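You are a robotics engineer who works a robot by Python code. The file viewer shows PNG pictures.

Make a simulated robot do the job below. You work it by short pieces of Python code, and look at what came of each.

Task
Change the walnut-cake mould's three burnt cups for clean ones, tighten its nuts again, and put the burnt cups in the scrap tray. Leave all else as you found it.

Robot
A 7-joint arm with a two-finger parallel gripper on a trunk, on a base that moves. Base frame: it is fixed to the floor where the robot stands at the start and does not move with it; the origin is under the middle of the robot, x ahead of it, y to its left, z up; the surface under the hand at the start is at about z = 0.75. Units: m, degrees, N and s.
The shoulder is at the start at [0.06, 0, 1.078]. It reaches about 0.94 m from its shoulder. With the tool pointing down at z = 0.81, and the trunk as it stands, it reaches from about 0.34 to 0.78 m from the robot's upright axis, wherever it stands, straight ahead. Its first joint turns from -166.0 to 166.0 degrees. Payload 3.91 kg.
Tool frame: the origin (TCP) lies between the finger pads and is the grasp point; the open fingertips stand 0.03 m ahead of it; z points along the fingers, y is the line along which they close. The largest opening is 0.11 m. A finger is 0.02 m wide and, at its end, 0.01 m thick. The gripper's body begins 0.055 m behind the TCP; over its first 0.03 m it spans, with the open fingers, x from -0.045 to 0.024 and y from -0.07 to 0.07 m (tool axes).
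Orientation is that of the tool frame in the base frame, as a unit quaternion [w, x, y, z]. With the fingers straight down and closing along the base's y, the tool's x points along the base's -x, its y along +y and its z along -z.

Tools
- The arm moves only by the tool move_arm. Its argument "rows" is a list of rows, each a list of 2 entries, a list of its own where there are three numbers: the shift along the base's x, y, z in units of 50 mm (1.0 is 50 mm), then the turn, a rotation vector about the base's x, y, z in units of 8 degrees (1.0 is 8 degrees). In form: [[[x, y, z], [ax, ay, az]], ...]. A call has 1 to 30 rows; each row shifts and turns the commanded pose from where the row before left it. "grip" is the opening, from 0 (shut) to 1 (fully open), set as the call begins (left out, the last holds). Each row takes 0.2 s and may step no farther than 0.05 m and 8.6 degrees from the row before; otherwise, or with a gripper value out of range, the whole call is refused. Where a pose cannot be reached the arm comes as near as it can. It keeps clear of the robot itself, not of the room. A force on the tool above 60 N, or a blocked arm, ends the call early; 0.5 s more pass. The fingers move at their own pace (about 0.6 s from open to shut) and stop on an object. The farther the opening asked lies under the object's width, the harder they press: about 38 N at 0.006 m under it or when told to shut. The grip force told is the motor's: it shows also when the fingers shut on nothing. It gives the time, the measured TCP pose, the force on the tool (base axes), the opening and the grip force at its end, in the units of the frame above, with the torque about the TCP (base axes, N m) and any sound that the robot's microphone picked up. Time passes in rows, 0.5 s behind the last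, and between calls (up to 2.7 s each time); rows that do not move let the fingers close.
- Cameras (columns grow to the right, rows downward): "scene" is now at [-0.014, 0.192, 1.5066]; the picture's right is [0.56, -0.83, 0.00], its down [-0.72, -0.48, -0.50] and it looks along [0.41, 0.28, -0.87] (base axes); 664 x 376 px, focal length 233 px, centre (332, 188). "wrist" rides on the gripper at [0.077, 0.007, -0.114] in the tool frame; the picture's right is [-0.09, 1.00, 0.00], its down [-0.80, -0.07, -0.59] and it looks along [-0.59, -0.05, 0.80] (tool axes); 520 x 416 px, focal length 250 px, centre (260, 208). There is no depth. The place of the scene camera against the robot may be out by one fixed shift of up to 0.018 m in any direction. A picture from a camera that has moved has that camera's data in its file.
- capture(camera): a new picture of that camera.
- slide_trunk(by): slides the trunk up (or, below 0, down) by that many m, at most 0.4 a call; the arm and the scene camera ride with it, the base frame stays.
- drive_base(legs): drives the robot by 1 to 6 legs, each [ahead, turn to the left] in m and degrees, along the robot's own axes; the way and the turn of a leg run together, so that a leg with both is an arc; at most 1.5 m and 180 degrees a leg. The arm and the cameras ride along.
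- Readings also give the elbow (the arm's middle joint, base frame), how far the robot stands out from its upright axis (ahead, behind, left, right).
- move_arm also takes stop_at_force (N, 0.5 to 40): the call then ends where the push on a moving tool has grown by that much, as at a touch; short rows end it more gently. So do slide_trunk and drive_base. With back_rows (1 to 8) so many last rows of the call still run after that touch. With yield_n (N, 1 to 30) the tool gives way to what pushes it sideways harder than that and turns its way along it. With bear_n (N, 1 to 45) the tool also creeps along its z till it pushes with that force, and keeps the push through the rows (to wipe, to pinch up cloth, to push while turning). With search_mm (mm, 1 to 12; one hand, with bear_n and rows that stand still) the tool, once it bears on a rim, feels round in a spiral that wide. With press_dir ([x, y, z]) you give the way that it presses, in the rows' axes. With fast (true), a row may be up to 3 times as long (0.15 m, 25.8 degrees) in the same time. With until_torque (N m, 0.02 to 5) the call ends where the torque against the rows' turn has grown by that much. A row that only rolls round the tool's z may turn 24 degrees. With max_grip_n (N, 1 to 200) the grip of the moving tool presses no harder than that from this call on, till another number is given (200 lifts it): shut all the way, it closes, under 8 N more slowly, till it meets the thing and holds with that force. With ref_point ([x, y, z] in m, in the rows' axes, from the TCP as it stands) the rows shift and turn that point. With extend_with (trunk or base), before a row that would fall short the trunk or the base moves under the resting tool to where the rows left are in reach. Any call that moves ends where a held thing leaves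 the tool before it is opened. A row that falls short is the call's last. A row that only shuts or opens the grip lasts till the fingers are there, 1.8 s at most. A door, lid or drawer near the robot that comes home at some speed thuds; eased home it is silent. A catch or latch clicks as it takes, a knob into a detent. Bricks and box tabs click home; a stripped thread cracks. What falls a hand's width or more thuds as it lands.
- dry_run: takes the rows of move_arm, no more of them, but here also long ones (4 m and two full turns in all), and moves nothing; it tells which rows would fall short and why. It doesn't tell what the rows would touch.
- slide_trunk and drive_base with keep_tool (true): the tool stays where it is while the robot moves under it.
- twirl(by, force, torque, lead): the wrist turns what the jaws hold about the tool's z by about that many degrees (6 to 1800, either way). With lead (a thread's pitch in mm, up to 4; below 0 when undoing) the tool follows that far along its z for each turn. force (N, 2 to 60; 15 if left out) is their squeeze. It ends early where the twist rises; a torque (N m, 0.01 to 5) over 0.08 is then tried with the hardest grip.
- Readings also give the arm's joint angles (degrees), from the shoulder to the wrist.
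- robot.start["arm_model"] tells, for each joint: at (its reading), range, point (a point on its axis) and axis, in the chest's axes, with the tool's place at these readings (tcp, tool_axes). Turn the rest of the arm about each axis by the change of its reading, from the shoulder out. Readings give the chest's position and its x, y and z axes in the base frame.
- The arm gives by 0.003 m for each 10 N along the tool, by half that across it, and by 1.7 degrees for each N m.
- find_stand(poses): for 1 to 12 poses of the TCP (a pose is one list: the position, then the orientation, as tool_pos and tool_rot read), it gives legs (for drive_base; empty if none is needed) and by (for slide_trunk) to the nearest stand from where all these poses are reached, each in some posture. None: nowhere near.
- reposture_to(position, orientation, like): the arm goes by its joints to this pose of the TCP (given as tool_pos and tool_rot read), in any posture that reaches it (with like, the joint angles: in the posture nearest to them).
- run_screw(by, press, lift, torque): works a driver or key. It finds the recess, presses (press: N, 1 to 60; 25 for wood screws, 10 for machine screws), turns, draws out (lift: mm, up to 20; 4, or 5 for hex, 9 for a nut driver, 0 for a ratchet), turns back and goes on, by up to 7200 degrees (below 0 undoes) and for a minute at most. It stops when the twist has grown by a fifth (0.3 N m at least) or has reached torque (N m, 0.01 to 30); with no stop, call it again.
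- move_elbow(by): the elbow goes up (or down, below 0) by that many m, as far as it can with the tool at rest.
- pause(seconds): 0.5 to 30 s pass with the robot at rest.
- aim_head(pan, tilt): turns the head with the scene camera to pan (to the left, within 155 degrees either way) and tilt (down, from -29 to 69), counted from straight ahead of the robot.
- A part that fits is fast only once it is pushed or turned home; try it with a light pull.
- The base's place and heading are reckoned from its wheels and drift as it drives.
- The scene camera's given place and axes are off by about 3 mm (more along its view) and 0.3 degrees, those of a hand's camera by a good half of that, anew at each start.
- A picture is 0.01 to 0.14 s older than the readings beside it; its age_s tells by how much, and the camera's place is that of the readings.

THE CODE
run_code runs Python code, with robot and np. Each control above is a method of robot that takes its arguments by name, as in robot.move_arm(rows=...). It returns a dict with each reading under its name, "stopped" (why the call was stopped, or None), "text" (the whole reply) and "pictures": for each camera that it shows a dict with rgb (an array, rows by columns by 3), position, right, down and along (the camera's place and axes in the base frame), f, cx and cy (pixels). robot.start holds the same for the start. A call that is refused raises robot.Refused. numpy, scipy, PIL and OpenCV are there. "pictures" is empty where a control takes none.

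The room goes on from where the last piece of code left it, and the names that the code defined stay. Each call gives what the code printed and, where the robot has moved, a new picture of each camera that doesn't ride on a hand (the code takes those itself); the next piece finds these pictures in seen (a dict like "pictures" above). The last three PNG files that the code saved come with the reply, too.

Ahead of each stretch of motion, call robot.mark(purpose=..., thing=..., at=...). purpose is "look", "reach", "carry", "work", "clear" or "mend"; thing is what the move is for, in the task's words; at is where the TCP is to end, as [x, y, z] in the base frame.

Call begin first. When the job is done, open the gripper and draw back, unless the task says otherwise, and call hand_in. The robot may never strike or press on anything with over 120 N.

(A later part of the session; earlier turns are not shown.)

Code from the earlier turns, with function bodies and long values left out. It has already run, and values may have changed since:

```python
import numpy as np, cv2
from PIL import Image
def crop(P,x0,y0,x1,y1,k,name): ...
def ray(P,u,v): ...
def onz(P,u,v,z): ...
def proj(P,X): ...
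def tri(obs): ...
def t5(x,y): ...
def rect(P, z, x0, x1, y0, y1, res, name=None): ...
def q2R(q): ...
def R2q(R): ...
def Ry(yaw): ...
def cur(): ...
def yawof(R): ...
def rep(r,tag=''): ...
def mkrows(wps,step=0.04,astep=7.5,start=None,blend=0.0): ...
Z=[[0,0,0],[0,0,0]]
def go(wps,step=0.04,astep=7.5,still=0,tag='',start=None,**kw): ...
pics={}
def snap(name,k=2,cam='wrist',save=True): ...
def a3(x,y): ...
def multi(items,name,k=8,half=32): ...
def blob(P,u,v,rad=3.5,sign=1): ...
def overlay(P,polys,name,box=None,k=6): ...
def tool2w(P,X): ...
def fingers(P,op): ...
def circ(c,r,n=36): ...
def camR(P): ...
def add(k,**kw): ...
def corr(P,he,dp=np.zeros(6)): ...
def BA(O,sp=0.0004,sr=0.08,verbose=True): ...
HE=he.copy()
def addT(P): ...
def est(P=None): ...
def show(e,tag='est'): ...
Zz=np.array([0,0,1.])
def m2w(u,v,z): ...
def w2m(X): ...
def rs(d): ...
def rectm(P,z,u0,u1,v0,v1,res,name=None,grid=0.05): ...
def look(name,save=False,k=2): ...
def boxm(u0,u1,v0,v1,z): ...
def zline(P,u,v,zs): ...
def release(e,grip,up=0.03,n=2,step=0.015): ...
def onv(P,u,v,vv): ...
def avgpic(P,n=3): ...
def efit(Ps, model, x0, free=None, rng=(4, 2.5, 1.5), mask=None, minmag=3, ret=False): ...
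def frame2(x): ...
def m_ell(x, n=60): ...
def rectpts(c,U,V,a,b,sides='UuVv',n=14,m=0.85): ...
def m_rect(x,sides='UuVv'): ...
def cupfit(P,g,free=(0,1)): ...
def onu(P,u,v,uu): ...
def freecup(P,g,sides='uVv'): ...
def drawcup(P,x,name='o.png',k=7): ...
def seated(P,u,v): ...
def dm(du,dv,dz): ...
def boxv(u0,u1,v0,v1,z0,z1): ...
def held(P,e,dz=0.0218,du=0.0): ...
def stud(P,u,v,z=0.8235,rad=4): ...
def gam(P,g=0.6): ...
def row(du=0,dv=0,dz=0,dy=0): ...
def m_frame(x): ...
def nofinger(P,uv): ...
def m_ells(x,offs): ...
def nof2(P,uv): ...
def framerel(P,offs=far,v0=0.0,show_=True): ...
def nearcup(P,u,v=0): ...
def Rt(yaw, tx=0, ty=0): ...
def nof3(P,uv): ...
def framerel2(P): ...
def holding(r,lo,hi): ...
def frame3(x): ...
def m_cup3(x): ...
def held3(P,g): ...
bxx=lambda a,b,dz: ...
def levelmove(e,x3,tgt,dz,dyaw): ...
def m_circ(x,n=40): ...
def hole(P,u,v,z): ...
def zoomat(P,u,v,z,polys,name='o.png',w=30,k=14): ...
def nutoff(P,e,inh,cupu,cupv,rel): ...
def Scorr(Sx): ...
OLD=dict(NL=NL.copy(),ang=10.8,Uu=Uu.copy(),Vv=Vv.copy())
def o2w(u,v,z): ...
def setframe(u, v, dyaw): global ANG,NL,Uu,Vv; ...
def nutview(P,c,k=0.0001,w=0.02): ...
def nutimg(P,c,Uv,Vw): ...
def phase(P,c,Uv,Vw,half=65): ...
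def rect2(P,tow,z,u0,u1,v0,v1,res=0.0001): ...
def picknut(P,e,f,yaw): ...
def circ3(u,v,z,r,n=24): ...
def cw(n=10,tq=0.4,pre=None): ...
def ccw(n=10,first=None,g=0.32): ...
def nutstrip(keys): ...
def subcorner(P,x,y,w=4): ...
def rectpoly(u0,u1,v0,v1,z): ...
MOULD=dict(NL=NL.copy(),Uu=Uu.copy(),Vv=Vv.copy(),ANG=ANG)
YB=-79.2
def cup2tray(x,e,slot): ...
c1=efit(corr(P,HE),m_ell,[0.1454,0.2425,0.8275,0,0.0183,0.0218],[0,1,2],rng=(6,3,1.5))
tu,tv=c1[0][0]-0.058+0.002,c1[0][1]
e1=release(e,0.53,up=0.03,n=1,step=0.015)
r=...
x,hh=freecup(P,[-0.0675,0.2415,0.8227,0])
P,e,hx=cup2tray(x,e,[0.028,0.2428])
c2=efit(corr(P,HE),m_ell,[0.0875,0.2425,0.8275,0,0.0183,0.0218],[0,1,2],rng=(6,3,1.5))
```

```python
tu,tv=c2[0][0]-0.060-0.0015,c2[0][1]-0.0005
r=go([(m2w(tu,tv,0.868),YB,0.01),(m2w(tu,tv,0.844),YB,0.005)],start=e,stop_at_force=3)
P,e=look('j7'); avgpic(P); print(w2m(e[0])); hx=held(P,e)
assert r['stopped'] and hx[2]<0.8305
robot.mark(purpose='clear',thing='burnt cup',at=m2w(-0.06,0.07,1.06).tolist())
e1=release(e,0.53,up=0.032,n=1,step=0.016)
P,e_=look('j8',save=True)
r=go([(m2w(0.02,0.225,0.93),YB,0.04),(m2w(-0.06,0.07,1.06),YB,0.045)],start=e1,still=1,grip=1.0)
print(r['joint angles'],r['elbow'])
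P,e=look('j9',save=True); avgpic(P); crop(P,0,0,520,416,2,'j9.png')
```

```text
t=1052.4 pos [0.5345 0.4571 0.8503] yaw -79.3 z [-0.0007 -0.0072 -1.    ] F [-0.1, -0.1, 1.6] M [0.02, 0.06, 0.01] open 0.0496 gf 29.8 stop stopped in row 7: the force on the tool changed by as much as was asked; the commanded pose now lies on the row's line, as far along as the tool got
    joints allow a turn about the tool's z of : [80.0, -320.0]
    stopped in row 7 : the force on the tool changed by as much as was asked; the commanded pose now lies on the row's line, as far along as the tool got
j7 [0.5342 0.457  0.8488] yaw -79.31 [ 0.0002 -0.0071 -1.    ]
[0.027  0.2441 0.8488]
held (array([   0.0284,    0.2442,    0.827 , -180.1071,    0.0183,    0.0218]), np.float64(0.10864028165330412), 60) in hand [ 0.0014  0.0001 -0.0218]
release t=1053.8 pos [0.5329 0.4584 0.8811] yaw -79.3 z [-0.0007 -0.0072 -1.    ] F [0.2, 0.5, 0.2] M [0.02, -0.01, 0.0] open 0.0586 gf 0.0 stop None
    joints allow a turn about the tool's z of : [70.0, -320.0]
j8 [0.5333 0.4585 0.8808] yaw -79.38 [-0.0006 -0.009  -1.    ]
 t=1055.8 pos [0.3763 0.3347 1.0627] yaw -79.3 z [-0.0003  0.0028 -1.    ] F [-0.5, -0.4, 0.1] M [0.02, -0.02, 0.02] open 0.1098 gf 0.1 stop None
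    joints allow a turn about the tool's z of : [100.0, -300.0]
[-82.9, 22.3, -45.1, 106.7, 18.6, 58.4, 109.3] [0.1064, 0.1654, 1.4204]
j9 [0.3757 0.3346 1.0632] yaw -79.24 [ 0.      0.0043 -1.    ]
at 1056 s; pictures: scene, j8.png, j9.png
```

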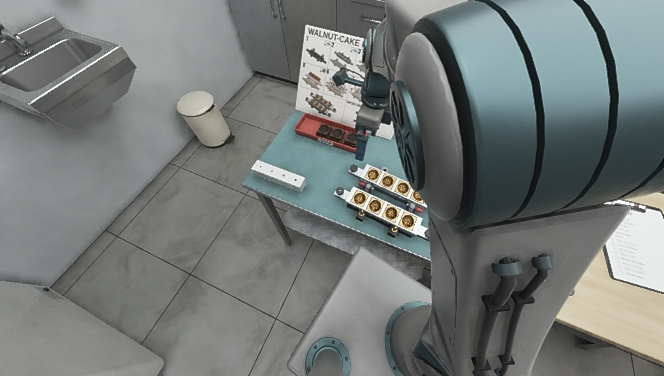

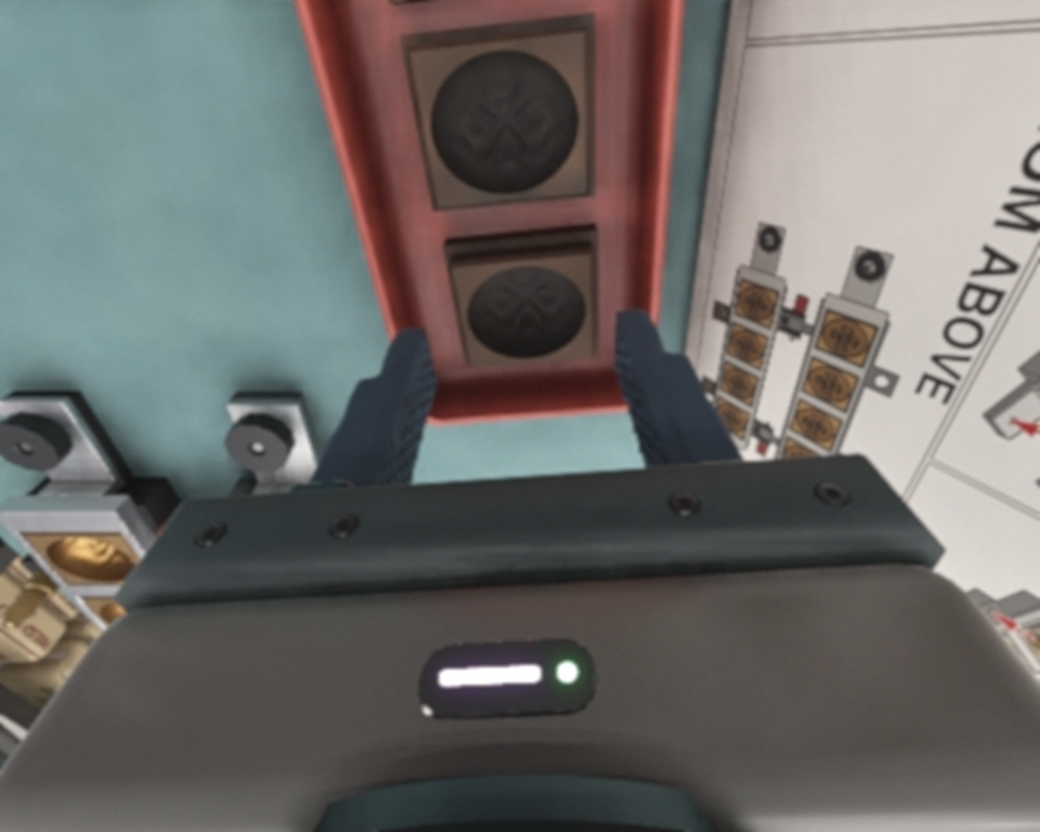

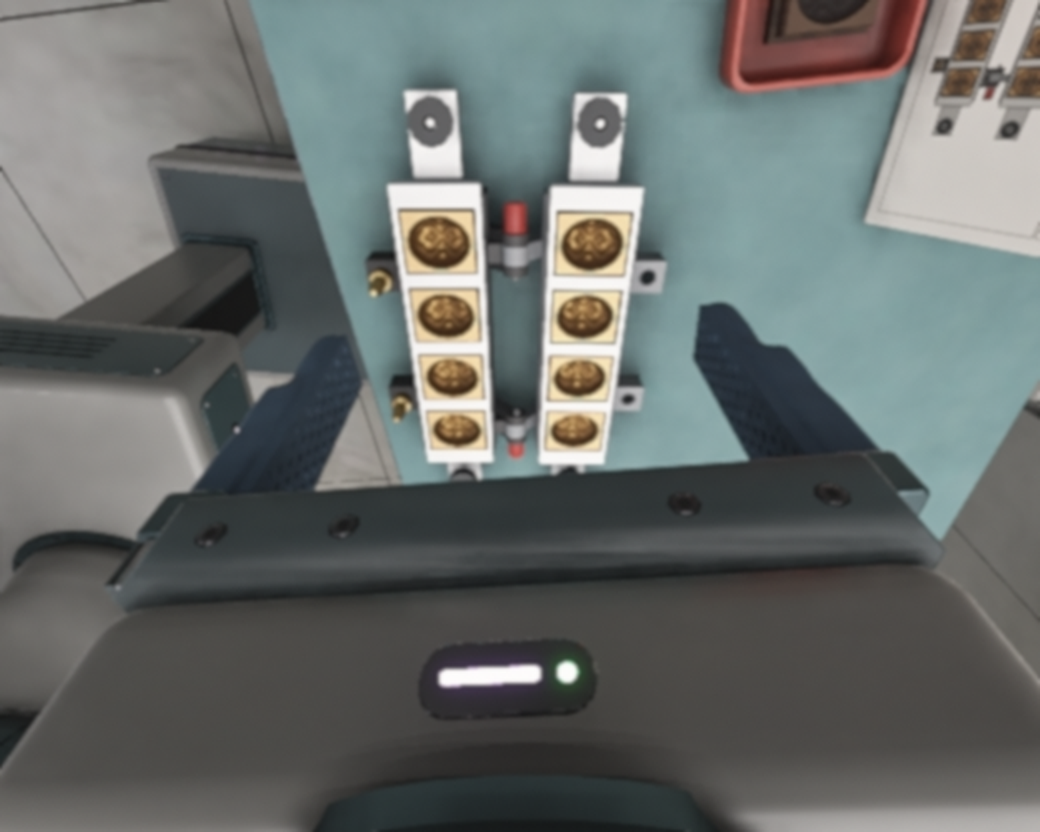

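```python
S0=robot.start['pictures']['scene']; S1=robot.capture(camera='scene')['pictures']['scene']
print(S0['position'],S1['position'],S0['along'],S1['along'])
a=Image.fromarray(S0['rgb']).resize((1328,752),Image.BICUBIC); a.save('s0.png')
crop(S1,230,90,470,260,5,'s1.png')
# right hinge pin: early pictures (old frame) against late ones (present frame)
def tow_new(u,v,z): return np.r_[MOULD['NL'],0]+u*MOULD['Uu']+v*MOULD['Vv']+z*Zz
def vis(Pk,X):
    Pc=corr(Pk,HE); uv=proj(Pc,X); d=X-Pc['position']
    return (20<uv[0]<500 and 15<uv[1]<215 and d@Pc['along']>0), np.linalg.norm(d), d
keys=list(pics.keys()); early=keys[:keys.index('c1')]
cand=[]
for k in early:
    if pics[k]['rgb'].shape[0]!=416: continue
    ok,dist,d=vis(pics[k],o2w(-0.241,0.052,0.832))
    if ok and dist<0.25: cand.append((abs(d@OLD['Uu'])/dist,dist,k))
cand.sort(); print(cand[:6])
ims=[rect2(pics[k],o2w,0.836,-0.275,-0.205,0.038,0.066) for _,_,k in cand[:2]]+[rect2(pics[k],tow_new,0.836,-0.275,-0.205,0.038,0.066) for k in ('h5','i6')]
Image.fromarray(np.vstack(ims)).save('o.png')
```

```text
[-0.014   0.192   1.5066] [-0.0144  0.1917  1.5064] [ 0.4114  0.2758 -0.8688] [ 0.4116  0.2758 -0.8686]
[(np.float64(0.0220155527913578), np.float64(0.12930366479702413), 'K'), (np.float64(0.04355695826325308), np.float64(0.17258407975860393), 'V5'), (np.float64(0.11487243930578826), np.float64(0.18225326953348), 'W3'), (np.float64(0.4207816474826859), np.float64(0.20689842408568015), 'V1'), (np.float64(0.46354174678232635), np.float64(0.19174170288857365), 'T4'), (np.float64(0.4639383004765741), np.float64(0.1908199146786112), 'T1')]
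at 1056 s; pictures: s0.png, s1.png, o.png
```

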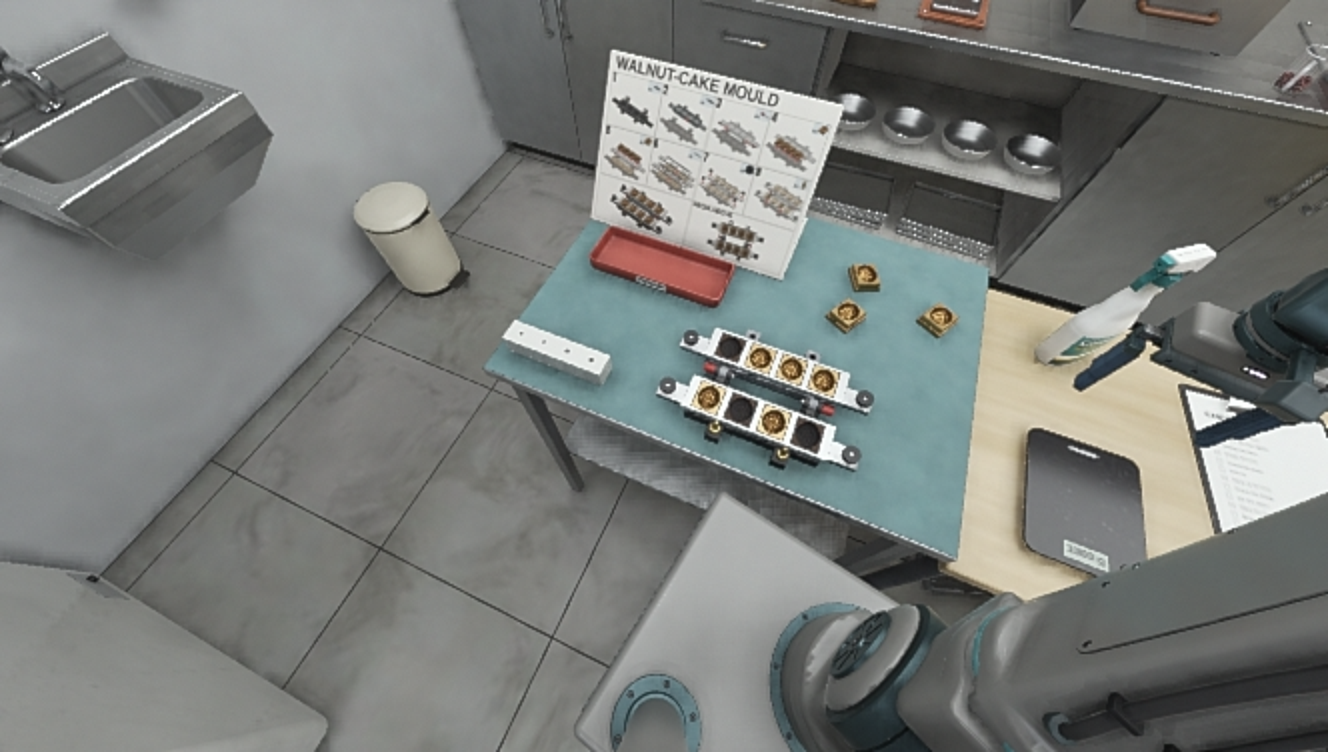

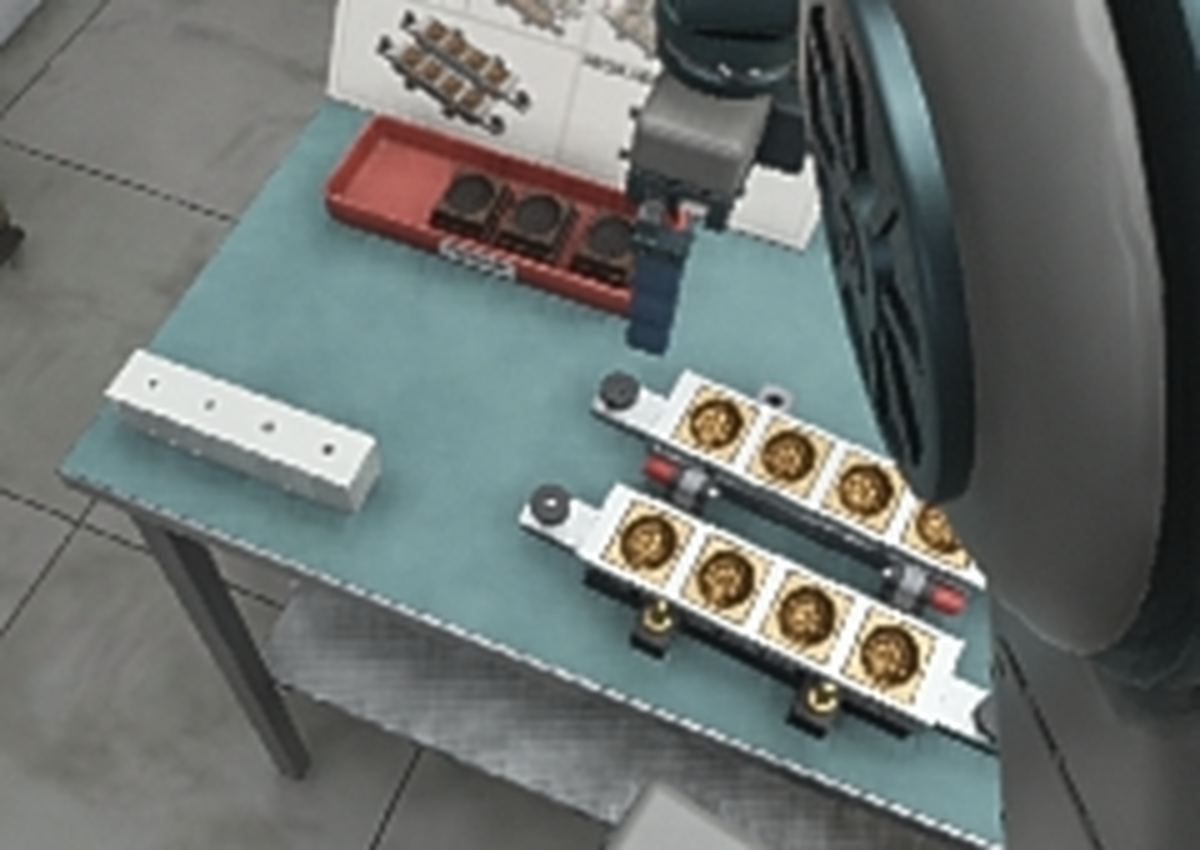

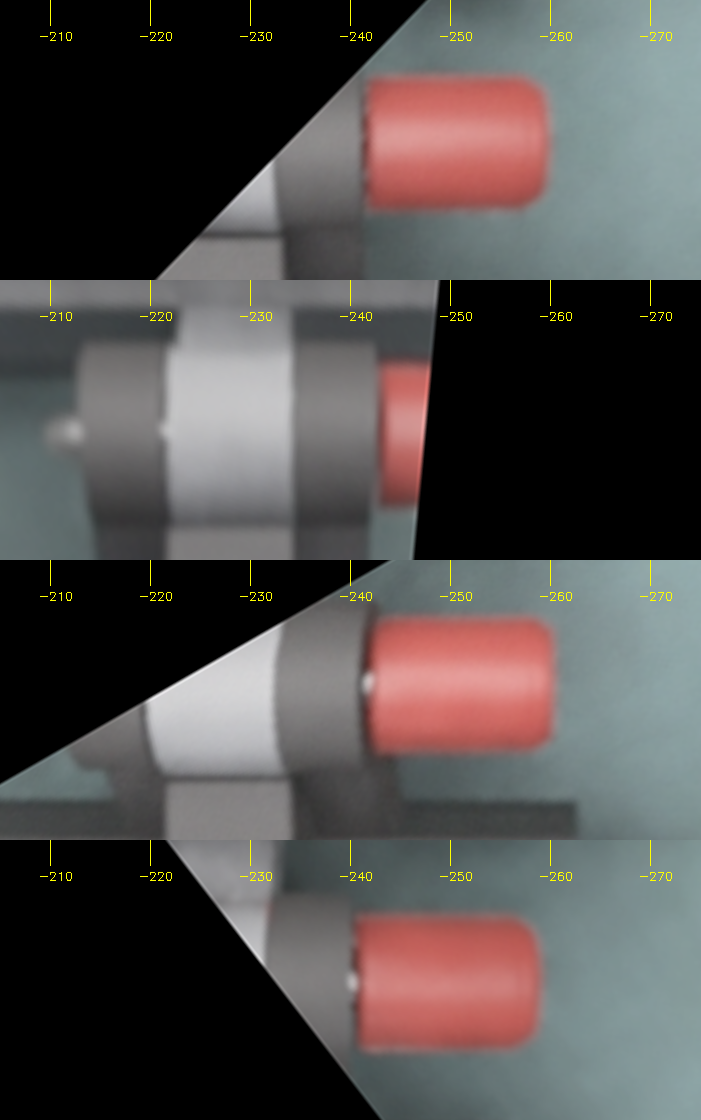

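Request:
hand_in()

```text
Handed in.
```

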